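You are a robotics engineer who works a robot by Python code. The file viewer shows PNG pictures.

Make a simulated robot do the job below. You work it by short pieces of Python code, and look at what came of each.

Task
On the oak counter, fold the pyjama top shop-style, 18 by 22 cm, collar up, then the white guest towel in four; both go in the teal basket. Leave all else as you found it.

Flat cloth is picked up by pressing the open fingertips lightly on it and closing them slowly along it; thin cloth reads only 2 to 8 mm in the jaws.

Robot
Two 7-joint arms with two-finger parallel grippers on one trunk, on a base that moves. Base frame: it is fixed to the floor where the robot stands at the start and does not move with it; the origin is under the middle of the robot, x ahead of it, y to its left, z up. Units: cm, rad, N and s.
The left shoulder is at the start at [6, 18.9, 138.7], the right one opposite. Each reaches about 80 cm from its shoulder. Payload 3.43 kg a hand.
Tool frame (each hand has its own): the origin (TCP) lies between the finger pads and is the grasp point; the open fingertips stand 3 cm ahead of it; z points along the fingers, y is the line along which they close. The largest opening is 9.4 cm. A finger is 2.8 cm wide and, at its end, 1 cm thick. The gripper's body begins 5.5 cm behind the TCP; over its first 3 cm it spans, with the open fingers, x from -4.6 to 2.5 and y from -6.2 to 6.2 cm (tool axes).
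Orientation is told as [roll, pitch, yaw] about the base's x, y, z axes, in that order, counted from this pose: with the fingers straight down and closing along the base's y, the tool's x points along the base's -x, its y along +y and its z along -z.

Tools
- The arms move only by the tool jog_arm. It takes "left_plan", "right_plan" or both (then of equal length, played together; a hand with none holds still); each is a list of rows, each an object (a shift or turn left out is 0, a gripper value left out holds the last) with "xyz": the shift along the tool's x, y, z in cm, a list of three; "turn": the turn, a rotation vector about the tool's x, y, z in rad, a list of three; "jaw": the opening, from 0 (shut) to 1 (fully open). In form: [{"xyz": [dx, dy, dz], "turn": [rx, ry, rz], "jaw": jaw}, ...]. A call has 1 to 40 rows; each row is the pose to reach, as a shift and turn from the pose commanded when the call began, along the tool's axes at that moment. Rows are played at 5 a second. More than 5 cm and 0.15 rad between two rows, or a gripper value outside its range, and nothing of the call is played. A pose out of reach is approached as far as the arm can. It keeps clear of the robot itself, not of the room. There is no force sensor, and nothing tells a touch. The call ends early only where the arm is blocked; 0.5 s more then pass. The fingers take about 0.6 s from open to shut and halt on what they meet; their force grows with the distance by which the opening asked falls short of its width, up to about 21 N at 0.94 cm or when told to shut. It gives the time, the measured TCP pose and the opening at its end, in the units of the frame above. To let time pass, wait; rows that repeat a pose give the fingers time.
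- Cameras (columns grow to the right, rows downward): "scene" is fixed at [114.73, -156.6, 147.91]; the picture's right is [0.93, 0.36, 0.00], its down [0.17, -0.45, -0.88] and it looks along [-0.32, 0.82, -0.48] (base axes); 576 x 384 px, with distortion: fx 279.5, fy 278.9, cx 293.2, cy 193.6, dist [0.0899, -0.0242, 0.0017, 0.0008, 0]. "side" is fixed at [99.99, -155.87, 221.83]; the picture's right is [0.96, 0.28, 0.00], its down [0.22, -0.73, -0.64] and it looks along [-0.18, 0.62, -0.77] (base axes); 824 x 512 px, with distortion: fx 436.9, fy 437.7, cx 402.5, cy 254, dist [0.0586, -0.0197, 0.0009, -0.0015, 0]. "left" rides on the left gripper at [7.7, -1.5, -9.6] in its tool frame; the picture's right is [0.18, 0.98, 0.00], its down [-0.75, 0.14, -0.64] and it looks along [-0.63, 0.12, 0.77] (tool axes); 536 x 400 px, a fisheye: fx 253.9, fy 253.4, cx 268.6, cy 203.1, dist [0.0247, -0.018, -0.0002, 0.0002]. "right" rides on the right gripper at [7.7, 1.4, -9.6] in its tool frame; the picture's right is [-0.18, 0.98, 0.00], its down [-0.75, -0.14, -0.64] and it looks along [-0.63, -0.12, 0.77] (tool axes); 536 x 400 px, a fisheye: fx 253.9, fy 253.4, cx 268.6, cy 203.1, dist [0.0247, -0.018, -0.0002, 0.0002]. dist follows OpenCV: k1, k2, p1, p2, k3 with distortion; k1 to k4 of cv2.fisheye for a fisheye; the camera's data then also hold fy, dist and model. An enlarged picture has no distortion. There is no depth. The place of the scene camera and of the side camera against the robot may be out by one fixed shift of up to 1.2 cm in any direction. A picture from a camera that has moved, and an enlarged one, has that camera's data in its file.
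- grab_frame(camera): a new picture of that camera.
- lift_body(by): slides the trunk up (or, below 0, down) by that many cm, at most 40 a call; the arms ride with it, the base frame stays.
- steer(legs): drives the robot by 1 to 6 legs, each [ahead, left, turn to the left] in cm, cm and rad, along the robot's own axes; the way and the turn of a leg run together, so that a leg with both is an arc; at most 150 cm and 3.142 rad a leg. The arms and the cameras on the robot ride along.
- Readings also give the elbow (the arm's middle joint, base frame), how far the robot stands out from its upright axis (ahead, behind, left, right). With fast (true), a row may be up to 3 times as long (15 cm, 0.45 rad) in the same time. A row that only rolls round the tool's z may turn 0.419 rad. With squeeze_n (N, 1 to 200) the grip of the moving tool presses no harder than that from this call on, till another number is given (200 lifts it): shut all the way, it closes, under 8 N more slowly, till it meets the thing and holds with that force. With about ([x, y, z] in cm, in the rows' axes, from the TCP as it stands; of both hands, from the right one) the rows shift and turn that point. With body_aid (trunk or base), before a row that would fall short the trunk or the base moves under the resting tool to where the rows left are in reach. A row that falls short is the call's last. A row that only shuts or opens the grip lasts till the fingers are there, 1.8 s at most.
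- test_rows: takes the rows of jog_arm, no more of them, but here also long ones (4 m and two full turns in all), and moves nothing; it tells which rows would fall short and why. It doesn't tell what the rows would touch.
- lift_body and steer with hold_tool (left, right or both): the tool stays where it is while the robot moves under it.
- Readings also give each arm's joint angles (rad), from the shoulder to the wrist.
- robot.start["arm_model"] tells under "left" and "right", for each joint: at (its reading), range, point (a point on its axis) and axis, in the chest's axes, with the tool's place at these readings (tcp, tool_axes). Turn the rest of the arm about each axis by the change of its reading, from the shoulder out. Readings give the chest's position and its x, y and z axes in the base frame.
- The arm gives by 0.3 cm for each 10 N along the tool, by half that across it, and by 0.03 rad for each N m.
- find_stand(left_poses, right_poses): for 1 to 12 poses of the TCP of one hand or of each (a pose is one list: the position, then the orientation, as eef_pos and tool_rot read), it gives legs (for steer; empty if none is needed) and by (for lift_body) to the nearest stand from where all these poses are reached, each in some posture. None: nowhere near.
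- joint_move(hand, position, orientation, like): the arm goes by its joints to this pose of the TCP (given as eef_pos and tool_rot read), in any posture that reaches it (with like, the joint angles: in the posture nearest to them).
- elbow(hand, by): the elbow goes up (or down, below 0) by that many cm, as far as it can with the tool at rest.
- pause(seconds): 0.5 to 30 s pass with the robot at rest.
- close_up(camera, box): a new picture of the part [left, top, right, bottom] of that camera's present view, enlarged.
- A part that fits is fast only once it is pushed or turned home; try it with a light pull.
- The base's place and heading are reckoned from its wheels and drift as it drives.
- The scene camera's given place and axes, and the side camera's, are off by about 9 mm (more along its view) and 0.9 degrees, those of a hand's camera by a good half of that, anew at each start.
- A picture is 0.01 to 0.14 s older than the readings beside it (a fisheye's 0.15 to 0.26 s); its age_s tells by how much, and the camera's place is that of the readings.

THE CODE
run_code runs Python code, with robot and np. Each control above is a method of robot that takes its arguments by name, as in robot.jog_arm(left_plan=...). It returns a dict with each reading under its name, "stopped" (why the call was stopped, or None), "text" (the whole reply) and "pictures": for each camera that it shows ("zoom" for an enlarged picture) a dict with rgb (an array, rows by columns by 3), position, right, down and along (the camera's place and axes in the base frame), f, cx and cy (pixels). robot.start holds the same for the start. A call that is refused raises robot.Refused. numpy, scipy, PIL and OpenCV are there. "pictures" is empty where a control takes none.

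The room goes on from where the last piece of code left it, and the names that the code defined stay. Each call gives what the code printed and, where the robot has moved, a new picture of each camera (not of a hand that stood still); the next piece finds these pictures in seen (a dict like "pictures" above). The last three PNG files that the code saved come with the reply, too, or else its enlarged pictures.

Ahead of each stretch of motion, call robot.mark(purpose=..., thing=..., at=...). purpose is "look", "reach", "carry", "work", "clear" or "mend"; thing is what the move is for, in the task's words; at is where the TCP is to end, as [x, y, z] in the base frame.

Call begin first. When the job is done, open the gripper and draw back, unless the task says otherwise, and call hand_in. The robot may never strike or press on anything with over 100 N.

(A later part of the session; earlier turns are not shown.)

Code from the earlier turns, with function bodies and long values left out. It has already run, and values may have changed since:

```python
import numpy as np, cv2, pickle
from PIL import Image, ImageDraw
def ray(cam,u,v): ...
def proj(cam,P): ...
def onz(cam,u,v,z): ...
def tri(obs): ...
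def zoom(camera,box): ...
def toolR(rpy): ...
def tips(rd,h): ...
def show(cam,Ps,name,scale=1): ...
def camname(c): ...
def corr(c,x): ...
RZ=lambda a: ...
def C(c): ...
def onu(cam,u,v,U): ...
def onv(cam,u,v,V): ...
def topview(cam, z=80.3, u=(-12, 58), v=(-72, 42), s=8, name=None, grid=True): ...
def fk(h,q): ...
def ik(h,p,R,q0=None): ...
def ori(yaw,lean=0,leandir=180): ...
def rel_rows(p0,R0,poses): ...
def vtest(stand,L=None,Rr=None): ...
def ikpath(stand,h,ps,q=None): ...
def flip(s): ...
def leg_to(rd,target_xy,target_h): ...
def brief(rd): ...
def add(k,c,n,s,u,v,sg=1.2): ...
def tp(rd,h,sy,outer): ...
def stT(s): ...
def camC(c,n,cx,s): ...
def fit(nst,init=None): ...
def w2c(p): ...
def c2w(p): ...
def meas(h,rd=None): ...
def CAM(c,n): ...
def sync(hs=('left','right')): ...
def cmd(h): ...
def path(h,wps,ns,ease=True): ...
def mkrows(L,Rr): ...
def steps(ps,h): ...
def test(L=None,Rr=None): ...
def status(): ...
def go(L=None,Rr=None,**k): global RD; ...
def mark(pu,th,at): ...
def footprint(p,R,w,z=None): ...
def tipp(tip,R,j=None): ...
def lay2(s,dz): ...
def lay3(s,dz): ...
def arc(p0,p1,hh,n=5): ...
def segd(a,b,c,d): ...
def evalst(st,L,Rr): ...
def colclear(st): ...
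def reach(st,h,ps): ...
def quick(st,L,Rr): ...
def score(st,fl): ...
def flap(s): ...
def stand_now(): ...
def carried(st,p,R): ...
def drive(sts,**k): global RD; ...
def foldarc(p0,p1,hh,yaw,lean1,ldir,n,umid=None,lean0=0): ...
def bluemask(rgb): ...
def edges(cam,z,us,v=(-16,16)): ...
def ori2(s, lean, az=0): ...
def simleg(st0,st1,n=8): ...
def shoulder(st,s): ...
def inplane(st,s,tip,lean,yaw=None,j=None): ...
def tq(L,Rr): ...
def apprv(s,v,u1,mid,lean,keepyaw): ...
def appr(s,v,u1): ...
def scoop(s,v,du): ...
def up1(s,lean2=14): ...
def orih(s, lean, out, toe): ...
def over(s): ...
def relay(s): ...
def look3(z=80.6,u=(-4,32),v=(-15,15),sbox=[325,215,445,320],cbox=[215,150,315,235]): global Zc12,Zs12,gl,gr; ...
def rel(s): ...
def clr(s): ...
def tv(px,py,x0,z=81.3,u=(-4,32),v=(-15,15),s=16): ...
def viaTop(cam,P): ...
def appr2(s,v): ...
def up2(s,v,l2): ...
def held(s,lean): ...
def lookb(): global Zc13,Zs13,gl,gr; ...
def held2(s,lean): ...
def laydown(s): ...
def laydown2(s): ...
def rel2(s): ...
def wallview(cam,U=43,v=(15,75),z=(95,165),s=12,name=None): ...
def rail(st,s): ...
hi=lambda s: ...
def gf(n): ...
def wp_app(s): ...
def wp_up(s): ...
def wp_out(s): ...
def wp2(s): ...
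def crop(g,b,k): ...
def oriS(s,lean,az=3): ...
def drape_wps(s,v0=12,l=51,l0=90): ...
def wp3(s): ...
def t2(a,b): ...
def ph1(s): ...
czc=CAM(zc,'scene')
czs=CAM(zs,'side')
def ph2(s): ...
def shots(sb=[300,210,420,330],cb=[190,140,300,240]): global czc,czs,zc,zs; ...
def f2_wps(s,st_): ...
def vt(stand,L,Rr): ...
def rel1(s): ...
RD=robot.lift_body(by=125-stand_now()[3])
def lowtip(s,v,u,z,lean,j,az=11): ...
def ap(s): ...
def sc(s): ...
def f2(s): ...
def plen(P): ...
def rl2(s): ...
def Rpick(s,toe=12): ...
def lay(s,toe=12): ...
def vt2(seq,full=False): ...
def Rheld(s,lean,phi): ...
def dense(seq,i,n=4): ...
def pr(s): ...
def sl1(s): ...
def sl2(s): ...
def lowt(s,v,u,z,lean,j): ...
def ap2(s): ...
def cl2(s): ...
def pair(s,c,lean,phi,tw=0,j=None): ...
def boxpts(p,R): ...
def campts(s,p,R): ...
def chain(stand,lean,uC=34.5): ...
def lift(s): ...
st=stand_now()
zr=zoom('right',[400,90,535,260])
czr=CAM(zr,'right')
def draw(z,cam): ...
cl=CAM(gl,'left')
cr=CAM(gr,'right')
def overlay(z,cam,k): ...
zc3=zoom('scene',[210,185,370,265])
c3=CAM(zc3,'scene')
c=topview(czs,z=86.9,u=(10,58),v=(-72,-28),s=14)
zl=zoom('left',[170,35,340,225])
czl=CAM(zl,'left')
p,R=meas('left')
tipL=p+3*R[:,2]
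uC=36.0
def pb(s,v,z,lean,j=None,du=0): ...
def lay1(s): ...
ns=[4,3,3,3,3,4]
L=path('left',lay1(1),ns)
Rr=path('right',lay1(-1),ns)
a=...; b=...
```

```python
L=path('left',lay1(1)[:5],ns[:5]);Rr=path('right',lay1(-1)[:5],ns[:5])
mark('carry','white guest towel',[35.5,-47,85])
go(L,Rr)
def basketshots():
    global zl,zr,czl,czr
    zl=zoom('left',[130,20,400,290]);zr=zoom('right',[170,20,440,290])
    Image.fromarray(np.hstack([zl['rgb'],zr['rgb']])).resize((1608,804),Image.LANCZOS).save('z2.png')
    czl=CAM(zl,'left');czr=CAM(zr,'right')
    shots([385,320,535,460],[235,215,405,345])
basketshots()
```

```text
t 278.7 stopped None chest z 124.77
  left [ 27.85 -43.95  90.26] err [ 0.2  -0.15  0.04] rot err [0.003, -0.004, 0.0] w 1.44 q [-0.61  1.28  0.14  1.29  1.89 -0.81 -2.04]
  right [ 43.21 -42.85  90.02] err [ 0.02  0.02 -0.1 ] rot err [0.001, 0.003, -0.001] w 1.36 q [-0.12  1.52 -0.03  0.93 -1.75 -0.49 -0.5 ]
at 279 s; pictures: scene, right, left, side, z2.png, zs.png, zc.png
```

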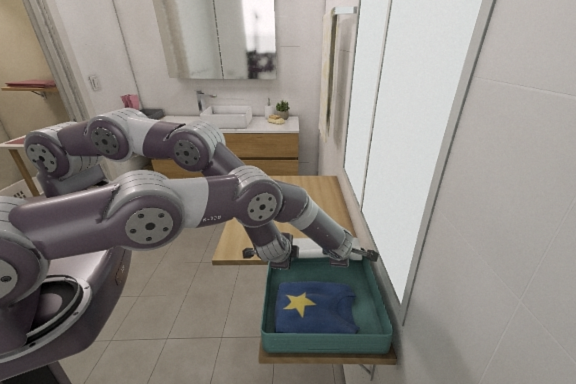

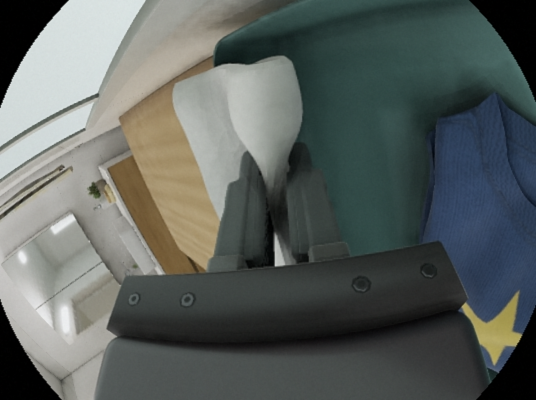

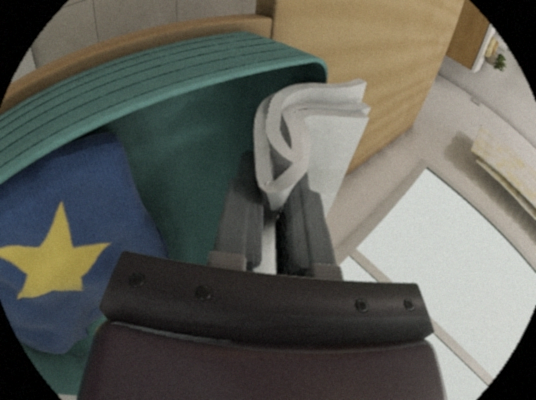

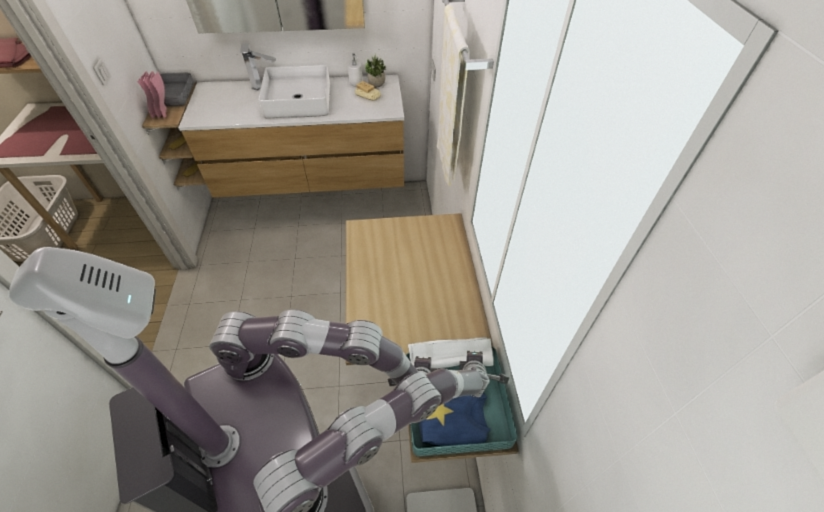

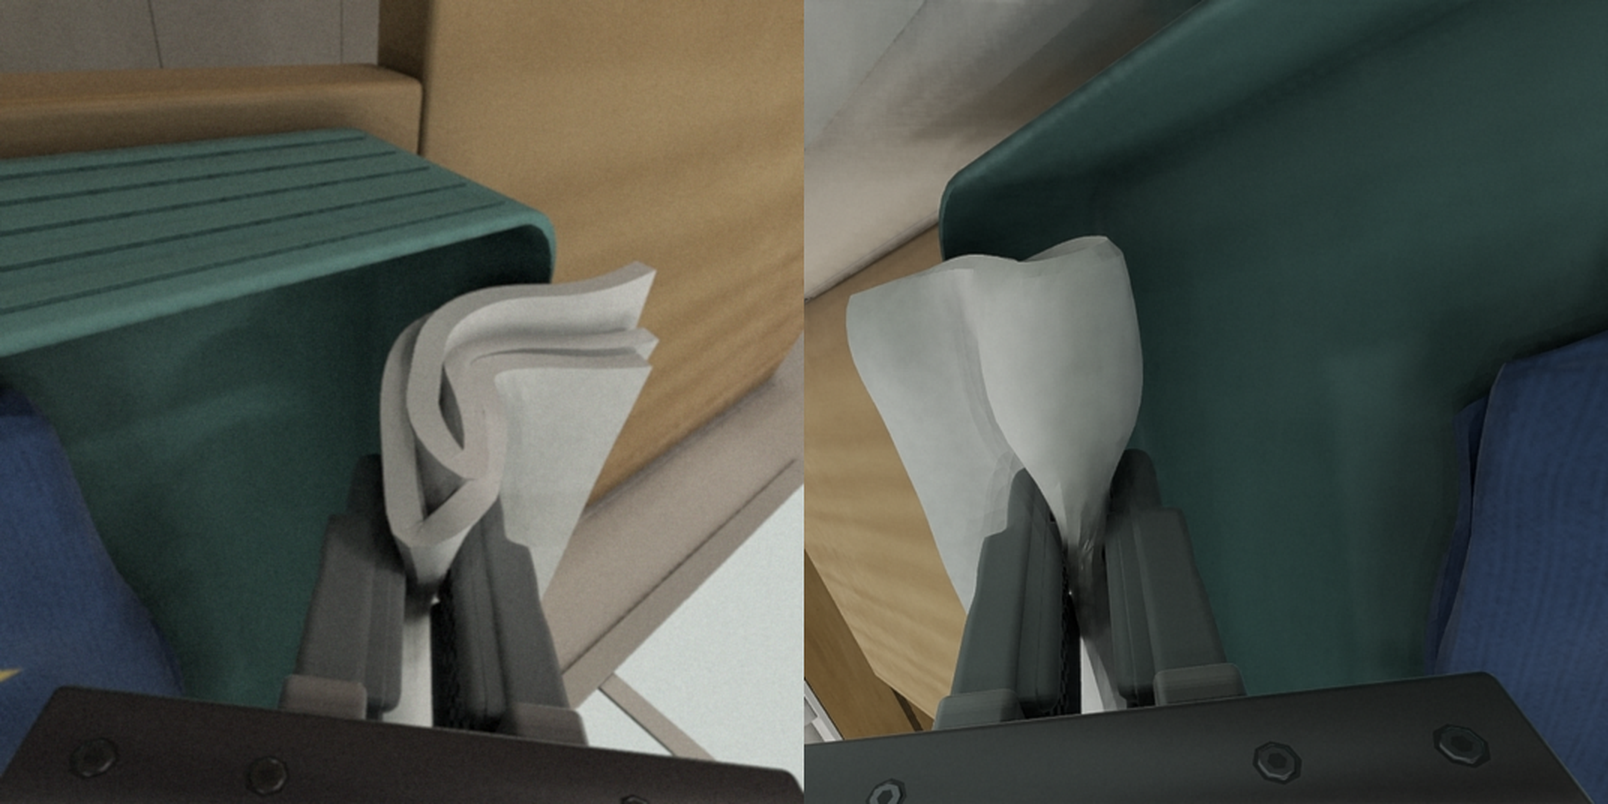

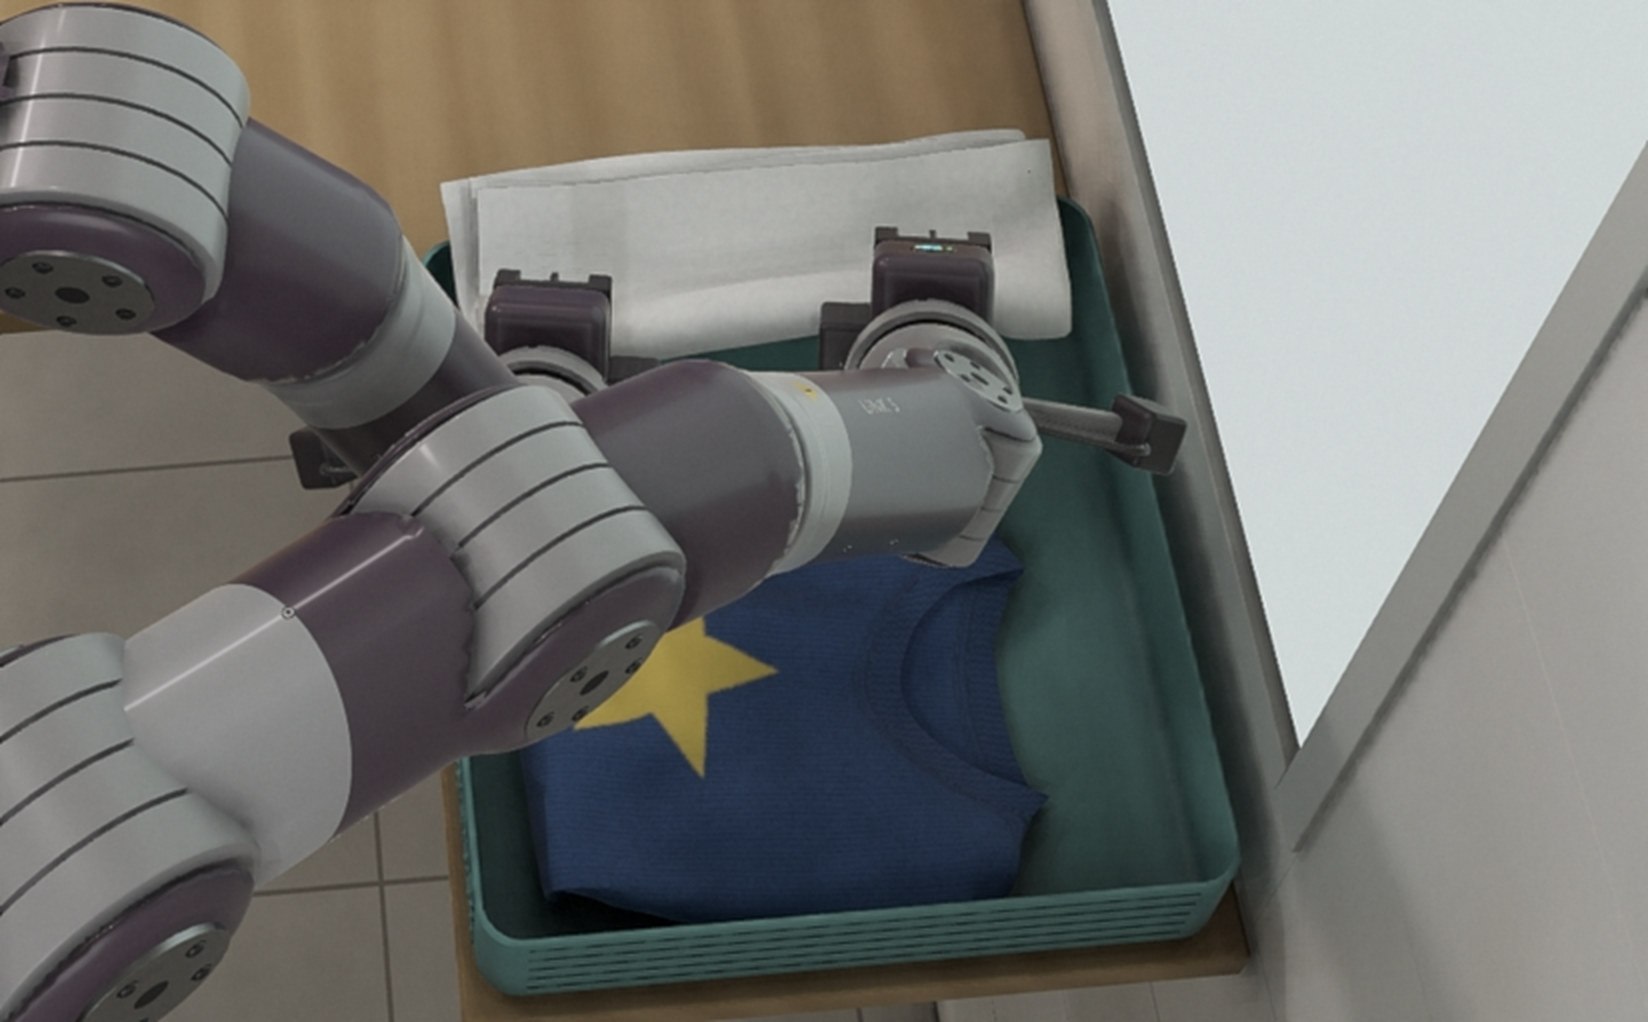

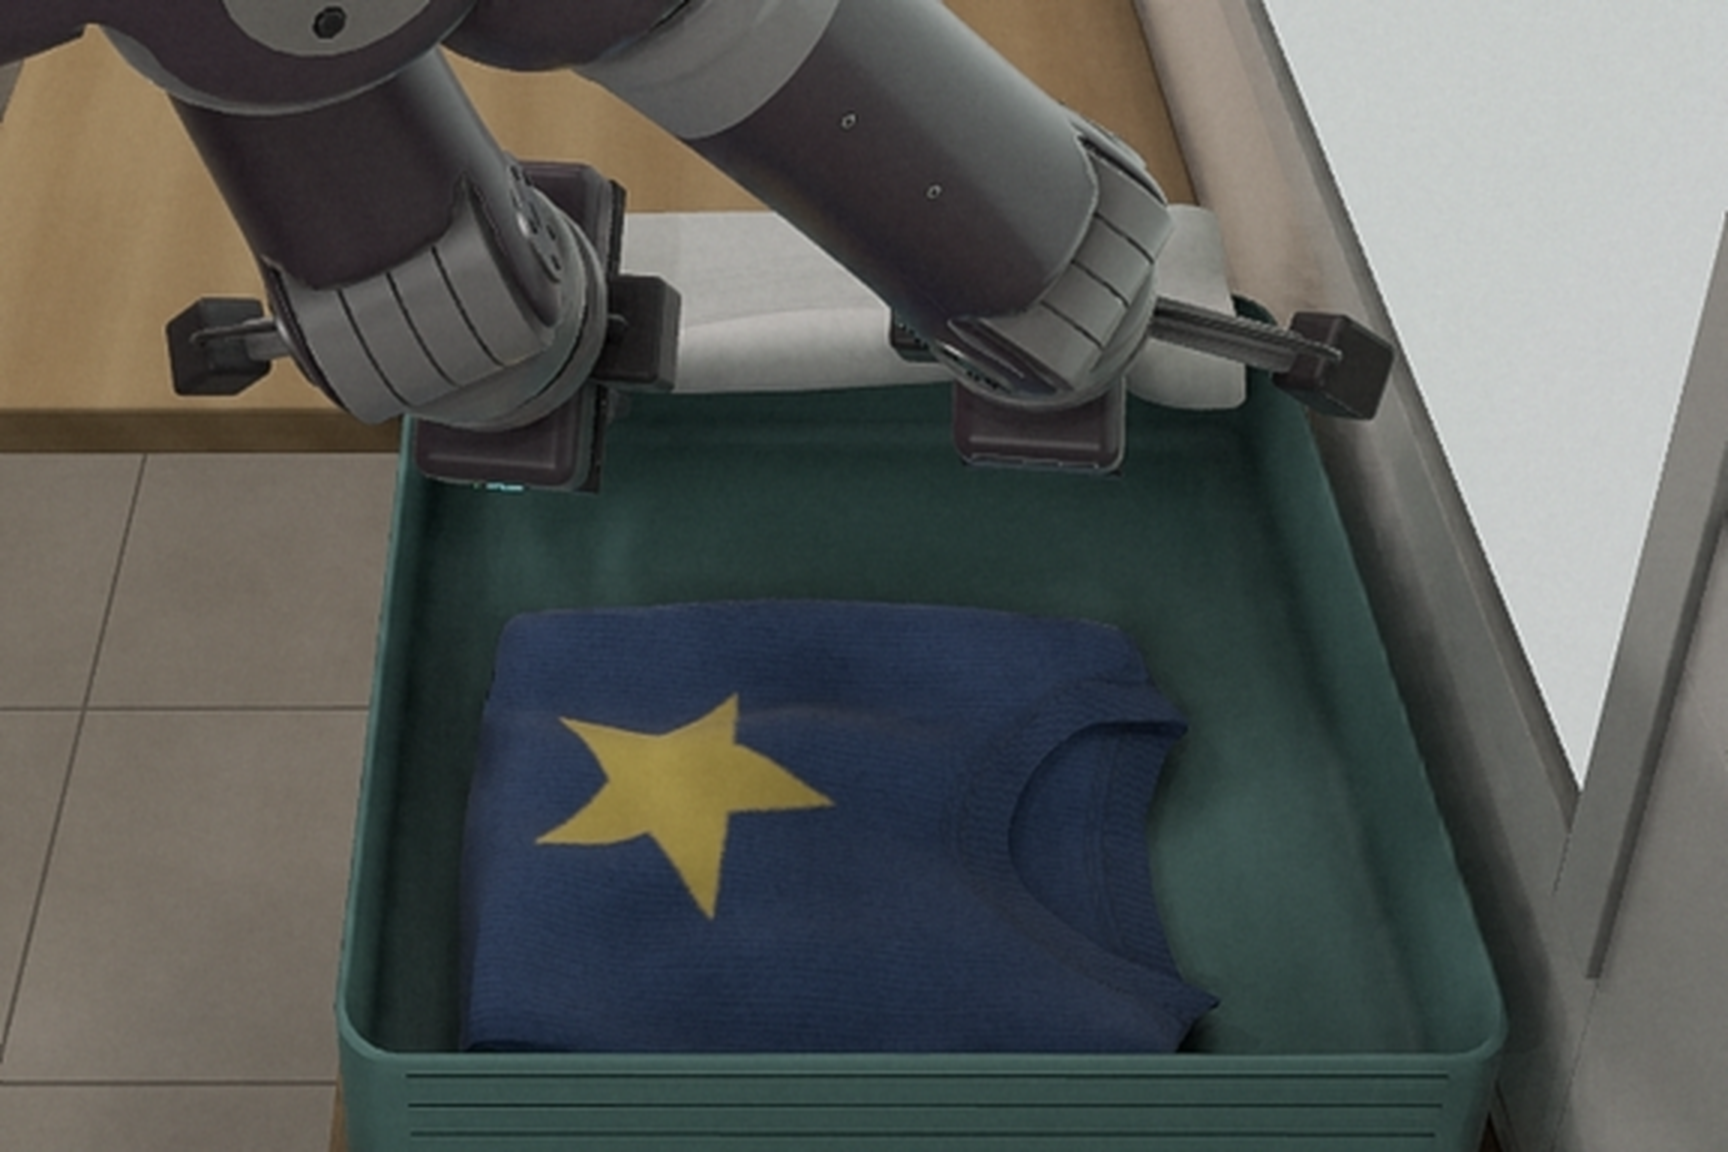

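```python
print('ends',[onz(czs,x/2,y/2,z).round(1) for x,y,z in[(441,183,88),(478,188,89),(1049,140,89),(1022,131,88.5),(1070,325,89.5)]])
print('cam R extreme',t2((1186,425),(1393,350)),'L body near side',onv(czc,413/3,450/3,-54).round(1),'L body bottom',onv(czc,500/3,490/3,-52).round(1),'R body bottom',onv(czc,1040/3,472/3,-52).round(1))
for h in('left','right'):
    p,R=meas(h);print(boxpts(p,R)[[0,4]].round(1))
print('R finger-carriage top',onz(czs,932/2,231/2,98.5).round(1),'L',onz(czs,553/2,273/2,98.5).round(1))
for h in('left','right'):
    p,R=meas(h);up=R[:,1] if R[2,1]>0 else -R[:,1];print((p-5.5*R[:,2]+5.1*up).round(1))
```

```text
ends [array([ 21.9, -34.3,  88. ]), array([ 23.5, -35.2,  89. ]), array([ 49.8, -35.1,  89. ]), array([ 48.8, -34.2,  88.5]), array([ 48.7, -44.4,  89.5])]
cam R extreme (array([ 50.14, -53.23,  98.24]), [0.0, 0.0]) L body near side [ 21.9 -54.   95.3] L body bottom [ 24.2 -52.   91.8] R body bottom [ 40.6 -52.   92.5]
[[ 30.8 -53.   90.4]
 [ 23.9 -51.6  89.7]]
[[ 38.2 -41.1  97.9]
 [ 45.1 -42.5  98.5]]
R finger-carriage top [ 41.6 -44.   98.5] L [ 25.6 -44.5  98.5]
[ 27.2 -43.9  97.7]
[ 42.6 -42.8  97.5]
at 279 s; pictures: none, as the robot has not moved
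```

```python
def lay2(s): return [pb(s,-42.0,84.8,41),pb(s,-42.7,83.2,39),pb(s,-44.1,82.7,38)]
L=path('left',lay2(1),[4,3,4]);Rr=path('right',lay2(-1),[4,3,4])
if test(L,Rr):
    go(L,Rr)
    basketshots()
```

```text
left 11 rows, max step (0.96, 0.012)
right 11 rows, max step (0.96, 0.012)
every row is in reach
t 281.8 stopped None chest z 124.77
  left [ 27.92 -46.74  85.1 ] err [ 0.27 -0.04  0.  ] rot err [-0.001, -0.001, -0.002] w 1.44 q [-0.64  1.42  0.12  1.17  1.97 -0.74 -2.06]
  right [ 43.23 -45.72  84.92] err [ 0.04  0.07 -0.05] rot err [0.001, 0.001, 0.003] w 1.36 q [-0.09  1.65 -0.05  0.85 -1.88 -0.46 -0.44]
at 282 s; pictures: scene, right, left, side, z2.png, zs.png, zc.png
```

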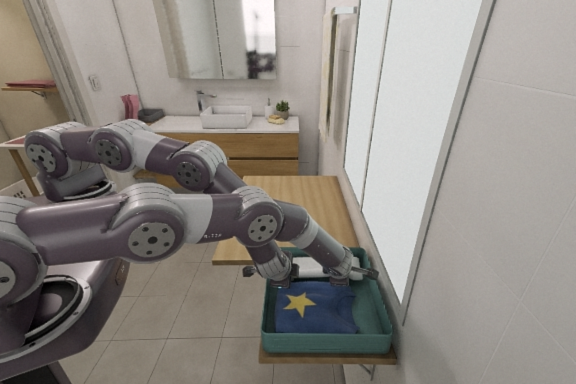

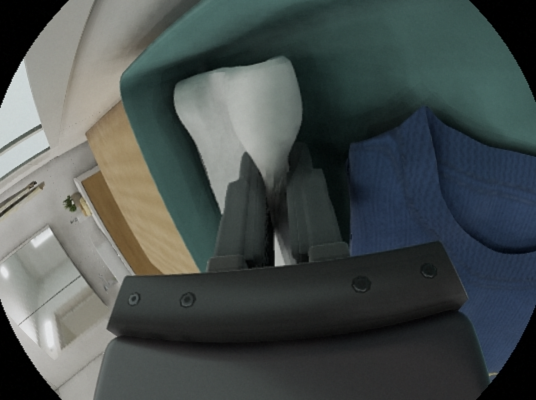

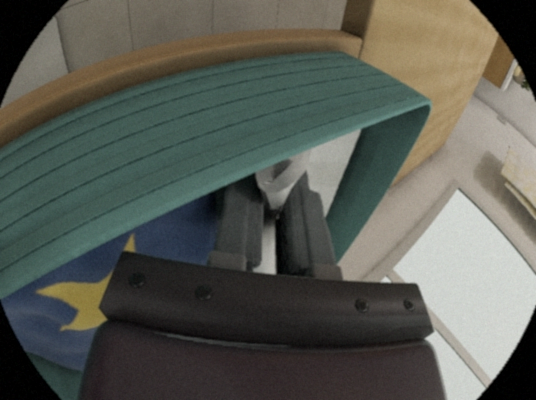

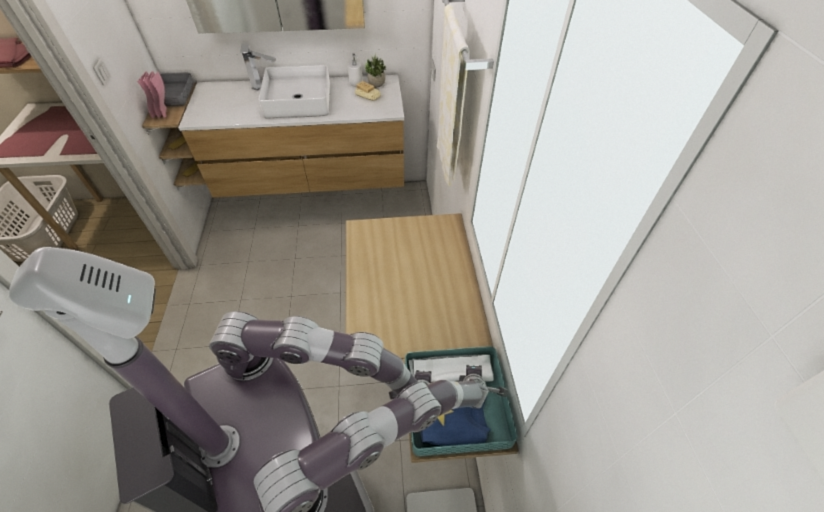

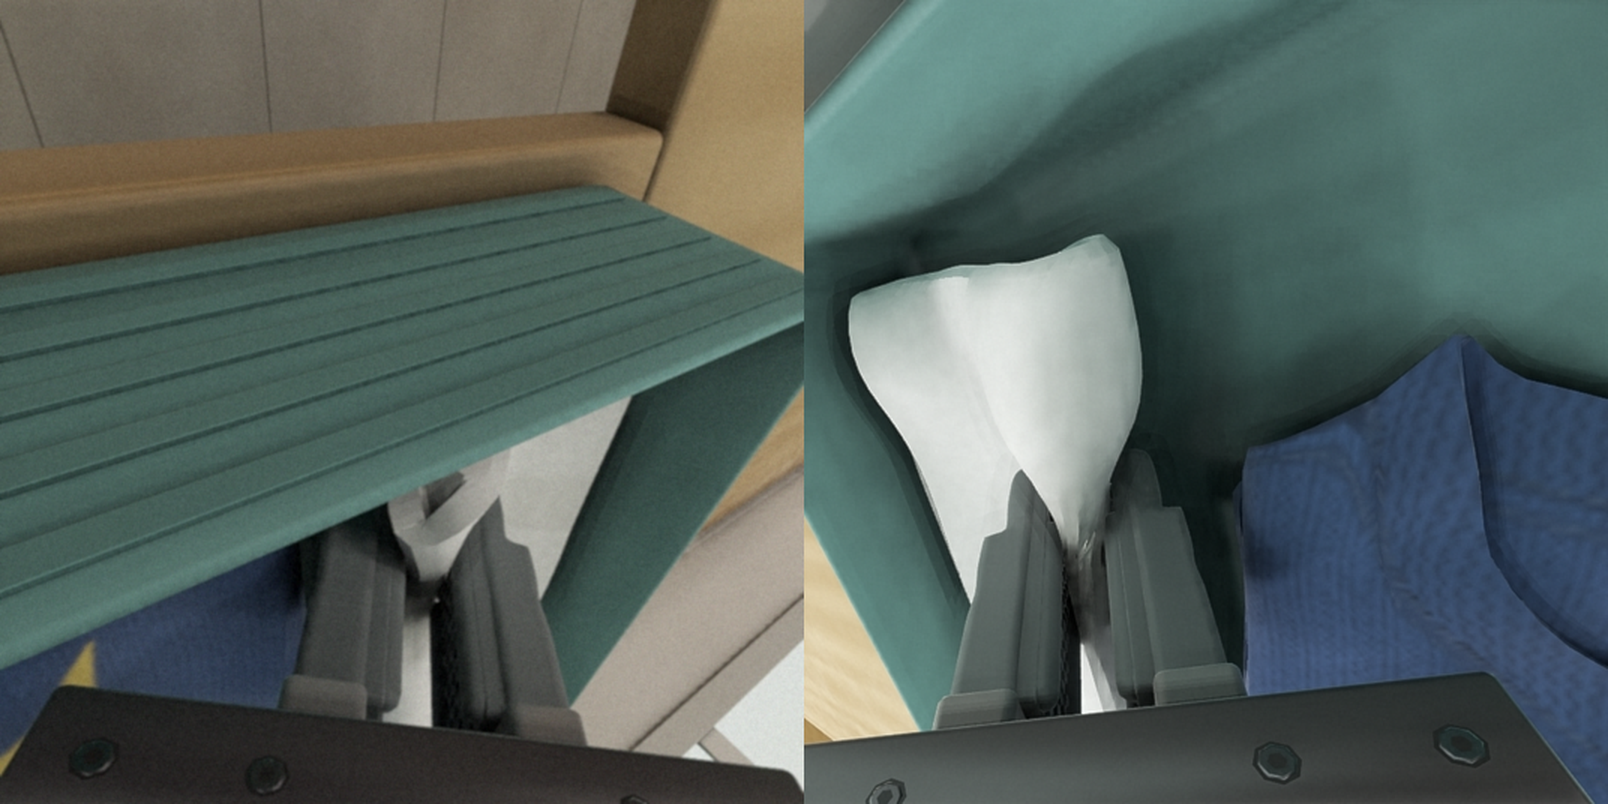

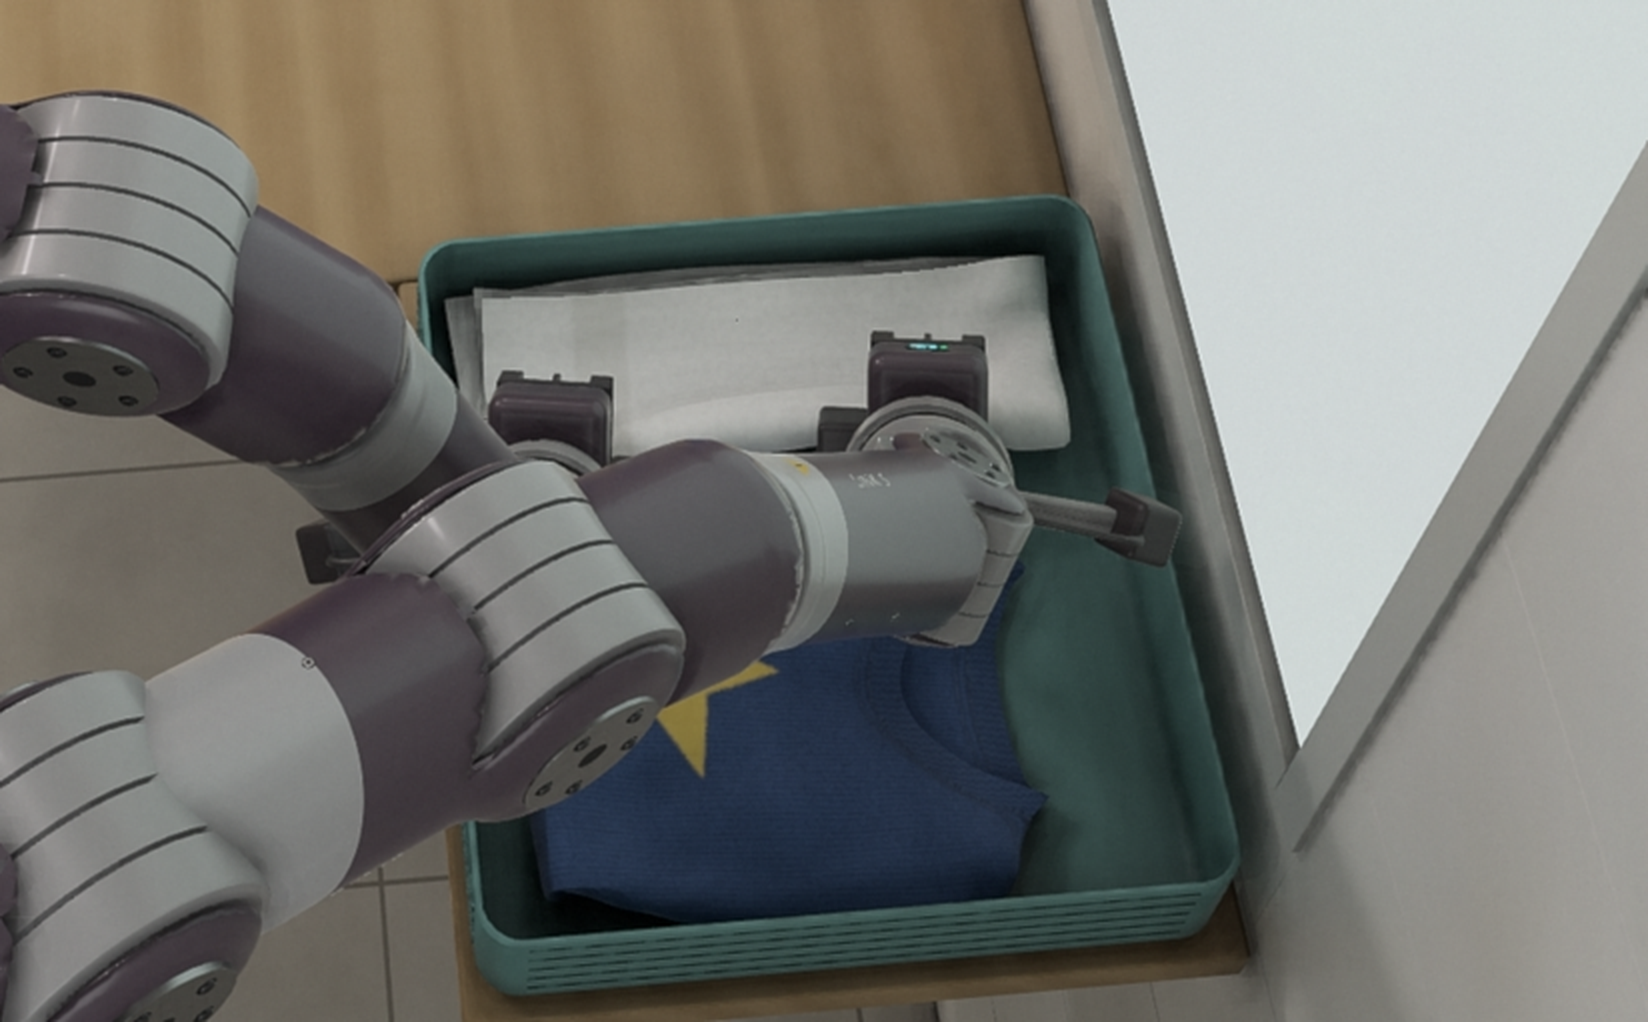

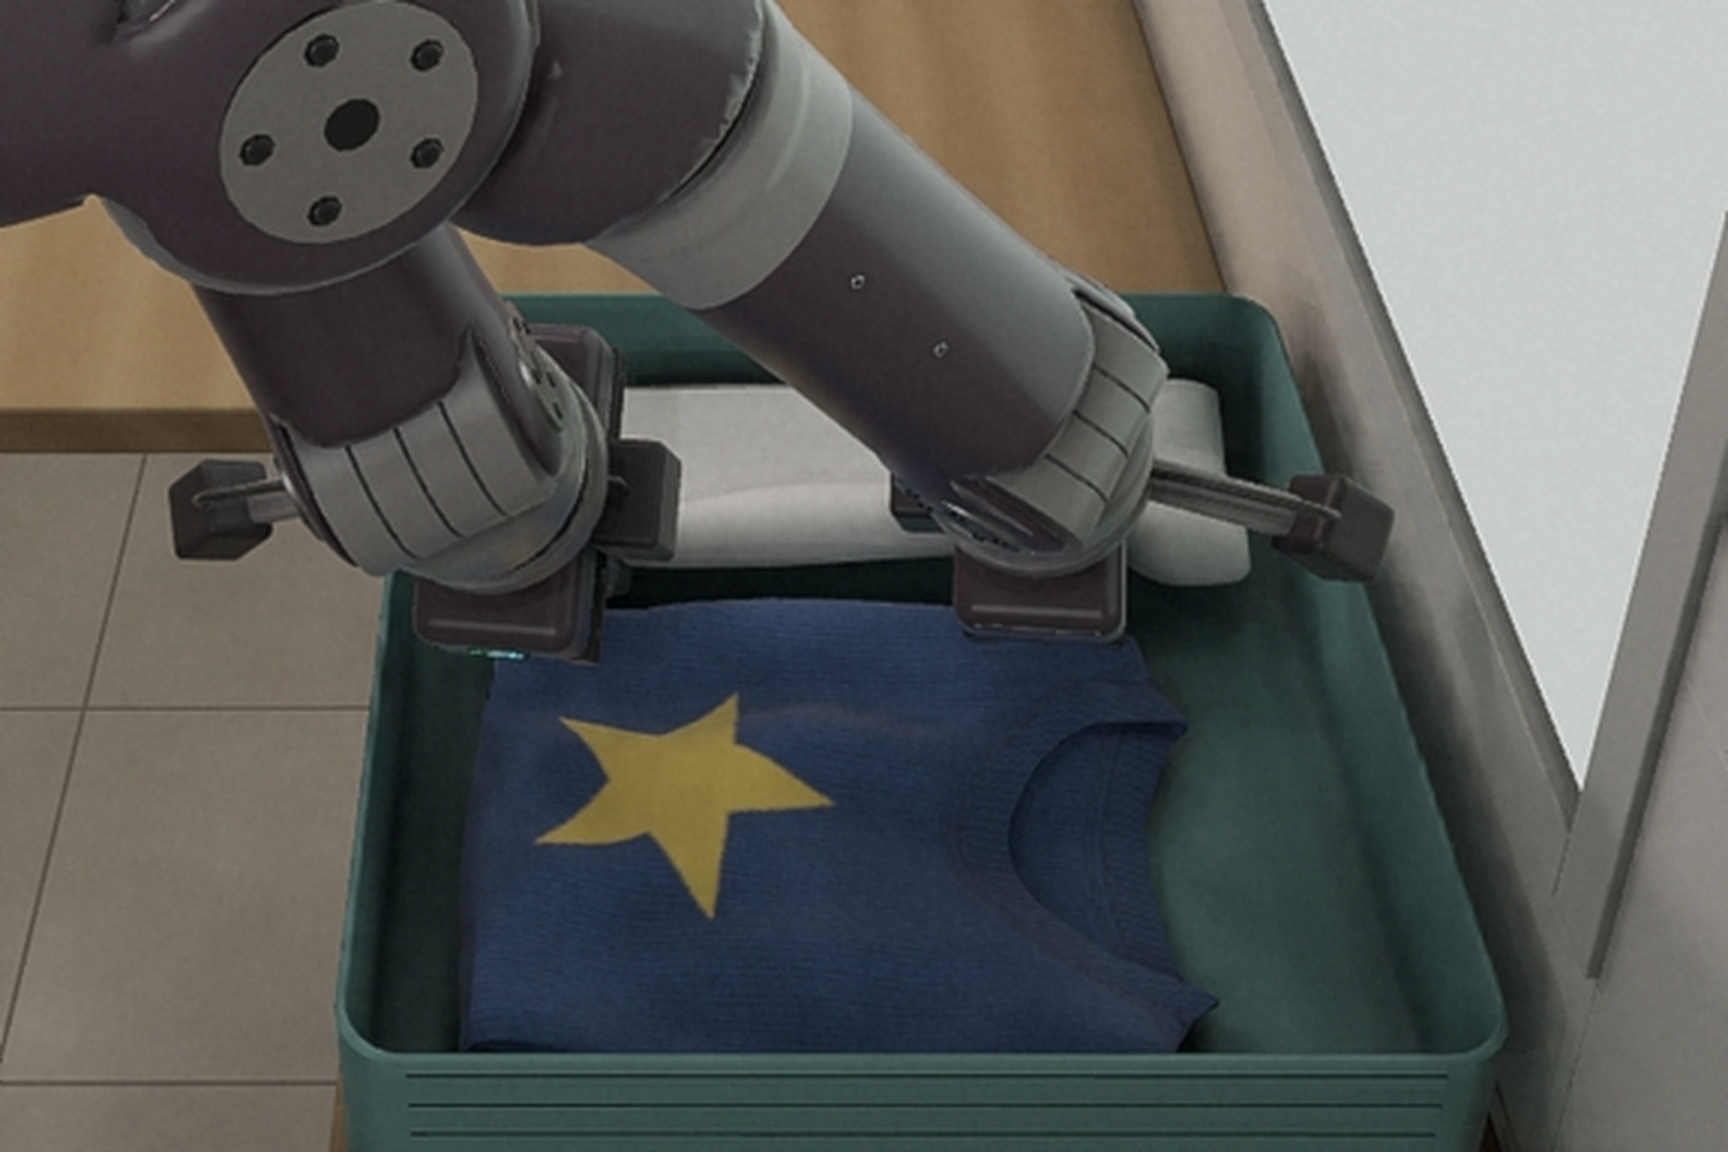

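```python
print('crease-end top corner',t2((1044,256),(1216,386)))
print('edge mid',t2((700,274),(722,385)),[onz(czs,x/2,y/2,81.6).round(1) for x,y in[(446,298),(475,289),(700,270),(900,260)]])
print('spine crease end',t2((1069,435),(1248,570)))
```

```text
crease-end top corner (array([ 49.69, -38.17,  83.7 ]), [0.01, 0.01])
edge mid (array([ 32.56, -38.12,  84.1 ]), [1.04, 1.04]) [array([ 21.9, -36.8,  81.6]), array([ 23.3, -36.5,  81.6]), array([ 34. , -36.4,  81.6]), array([ 43.4, -36.7,  81.6])]
spine crease end (array([ 49.11, -46.65,  83.06]), [0.01, 0.01])
at 282 s; pictures: none, as the robot has not moved
```

```python
def rl3(s):
    h='left' if s>0 else 'right'
    p,R=cmd(h);up=R[:,1] if R[2,1]>0 else -R[:,1];tip=p+3*R[:,2]
    t1=tip+up*0.55-R[:,2]*0.2
    t2_=tip+up*0.45-R[:,2]*4.6
    e=pb(s,-50,99,42,0.8,du=-6)
    return [tipp(tip+up*0.05,R,0.14),tipp(t1,R,0.29),tipp(t2_,R,0.31),tipp(t2_+[-1.0,-1.5,4.5],R,0.5),e]
L=path('left',rl3(1),[1,3,4,3,4]);Rr=path('right',rl3(-1),[1,3,4,3,4])
mark('clear','white guest towel',(L[-1][0]+Rr[-1][0])/2)
if test(L,Rr):
    go(L,Rr)
    zl=zoom('left',[0,20,330,350]);zr=zoom('right',[220,0,535,315])
    Image.fromarray(np.hstack([zl['rgb'],zr['rgb']])).resize((1608,804),Image.LANCZOS).save('z2.png')
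    czl=CAM(zl,'left');czr=CAM(zr,'right')
    shots([385,320,535,460],[235,215,405,345])
```

```text
left 15 rows, max step (2.76, 0.017)
right 15 rows, max step (2.77, 0.017)
every row is in reach
t 285.9 stopped None chest z 124.8
  left [ 21.63 -52.78 101.29] err [-0.02 -0.02  0.03] rot err [0.001, 0.004, -0.002] w 7.53 q [-0.84  0.89  0.17  1.65  2.08 -0.89 -2.01]
  right [ 37.18 -51.9  101.23] err [-0.01 -0.06  0.08] rot err [0.004, 0.002, 0.001] w 7.53 q [-0.01  0.83  0.3   1.54 -1.42 -0.54 -1.  ]
at 286 s; pictures: scene, right, left, side, z2.png, zs.png, zc.png
```

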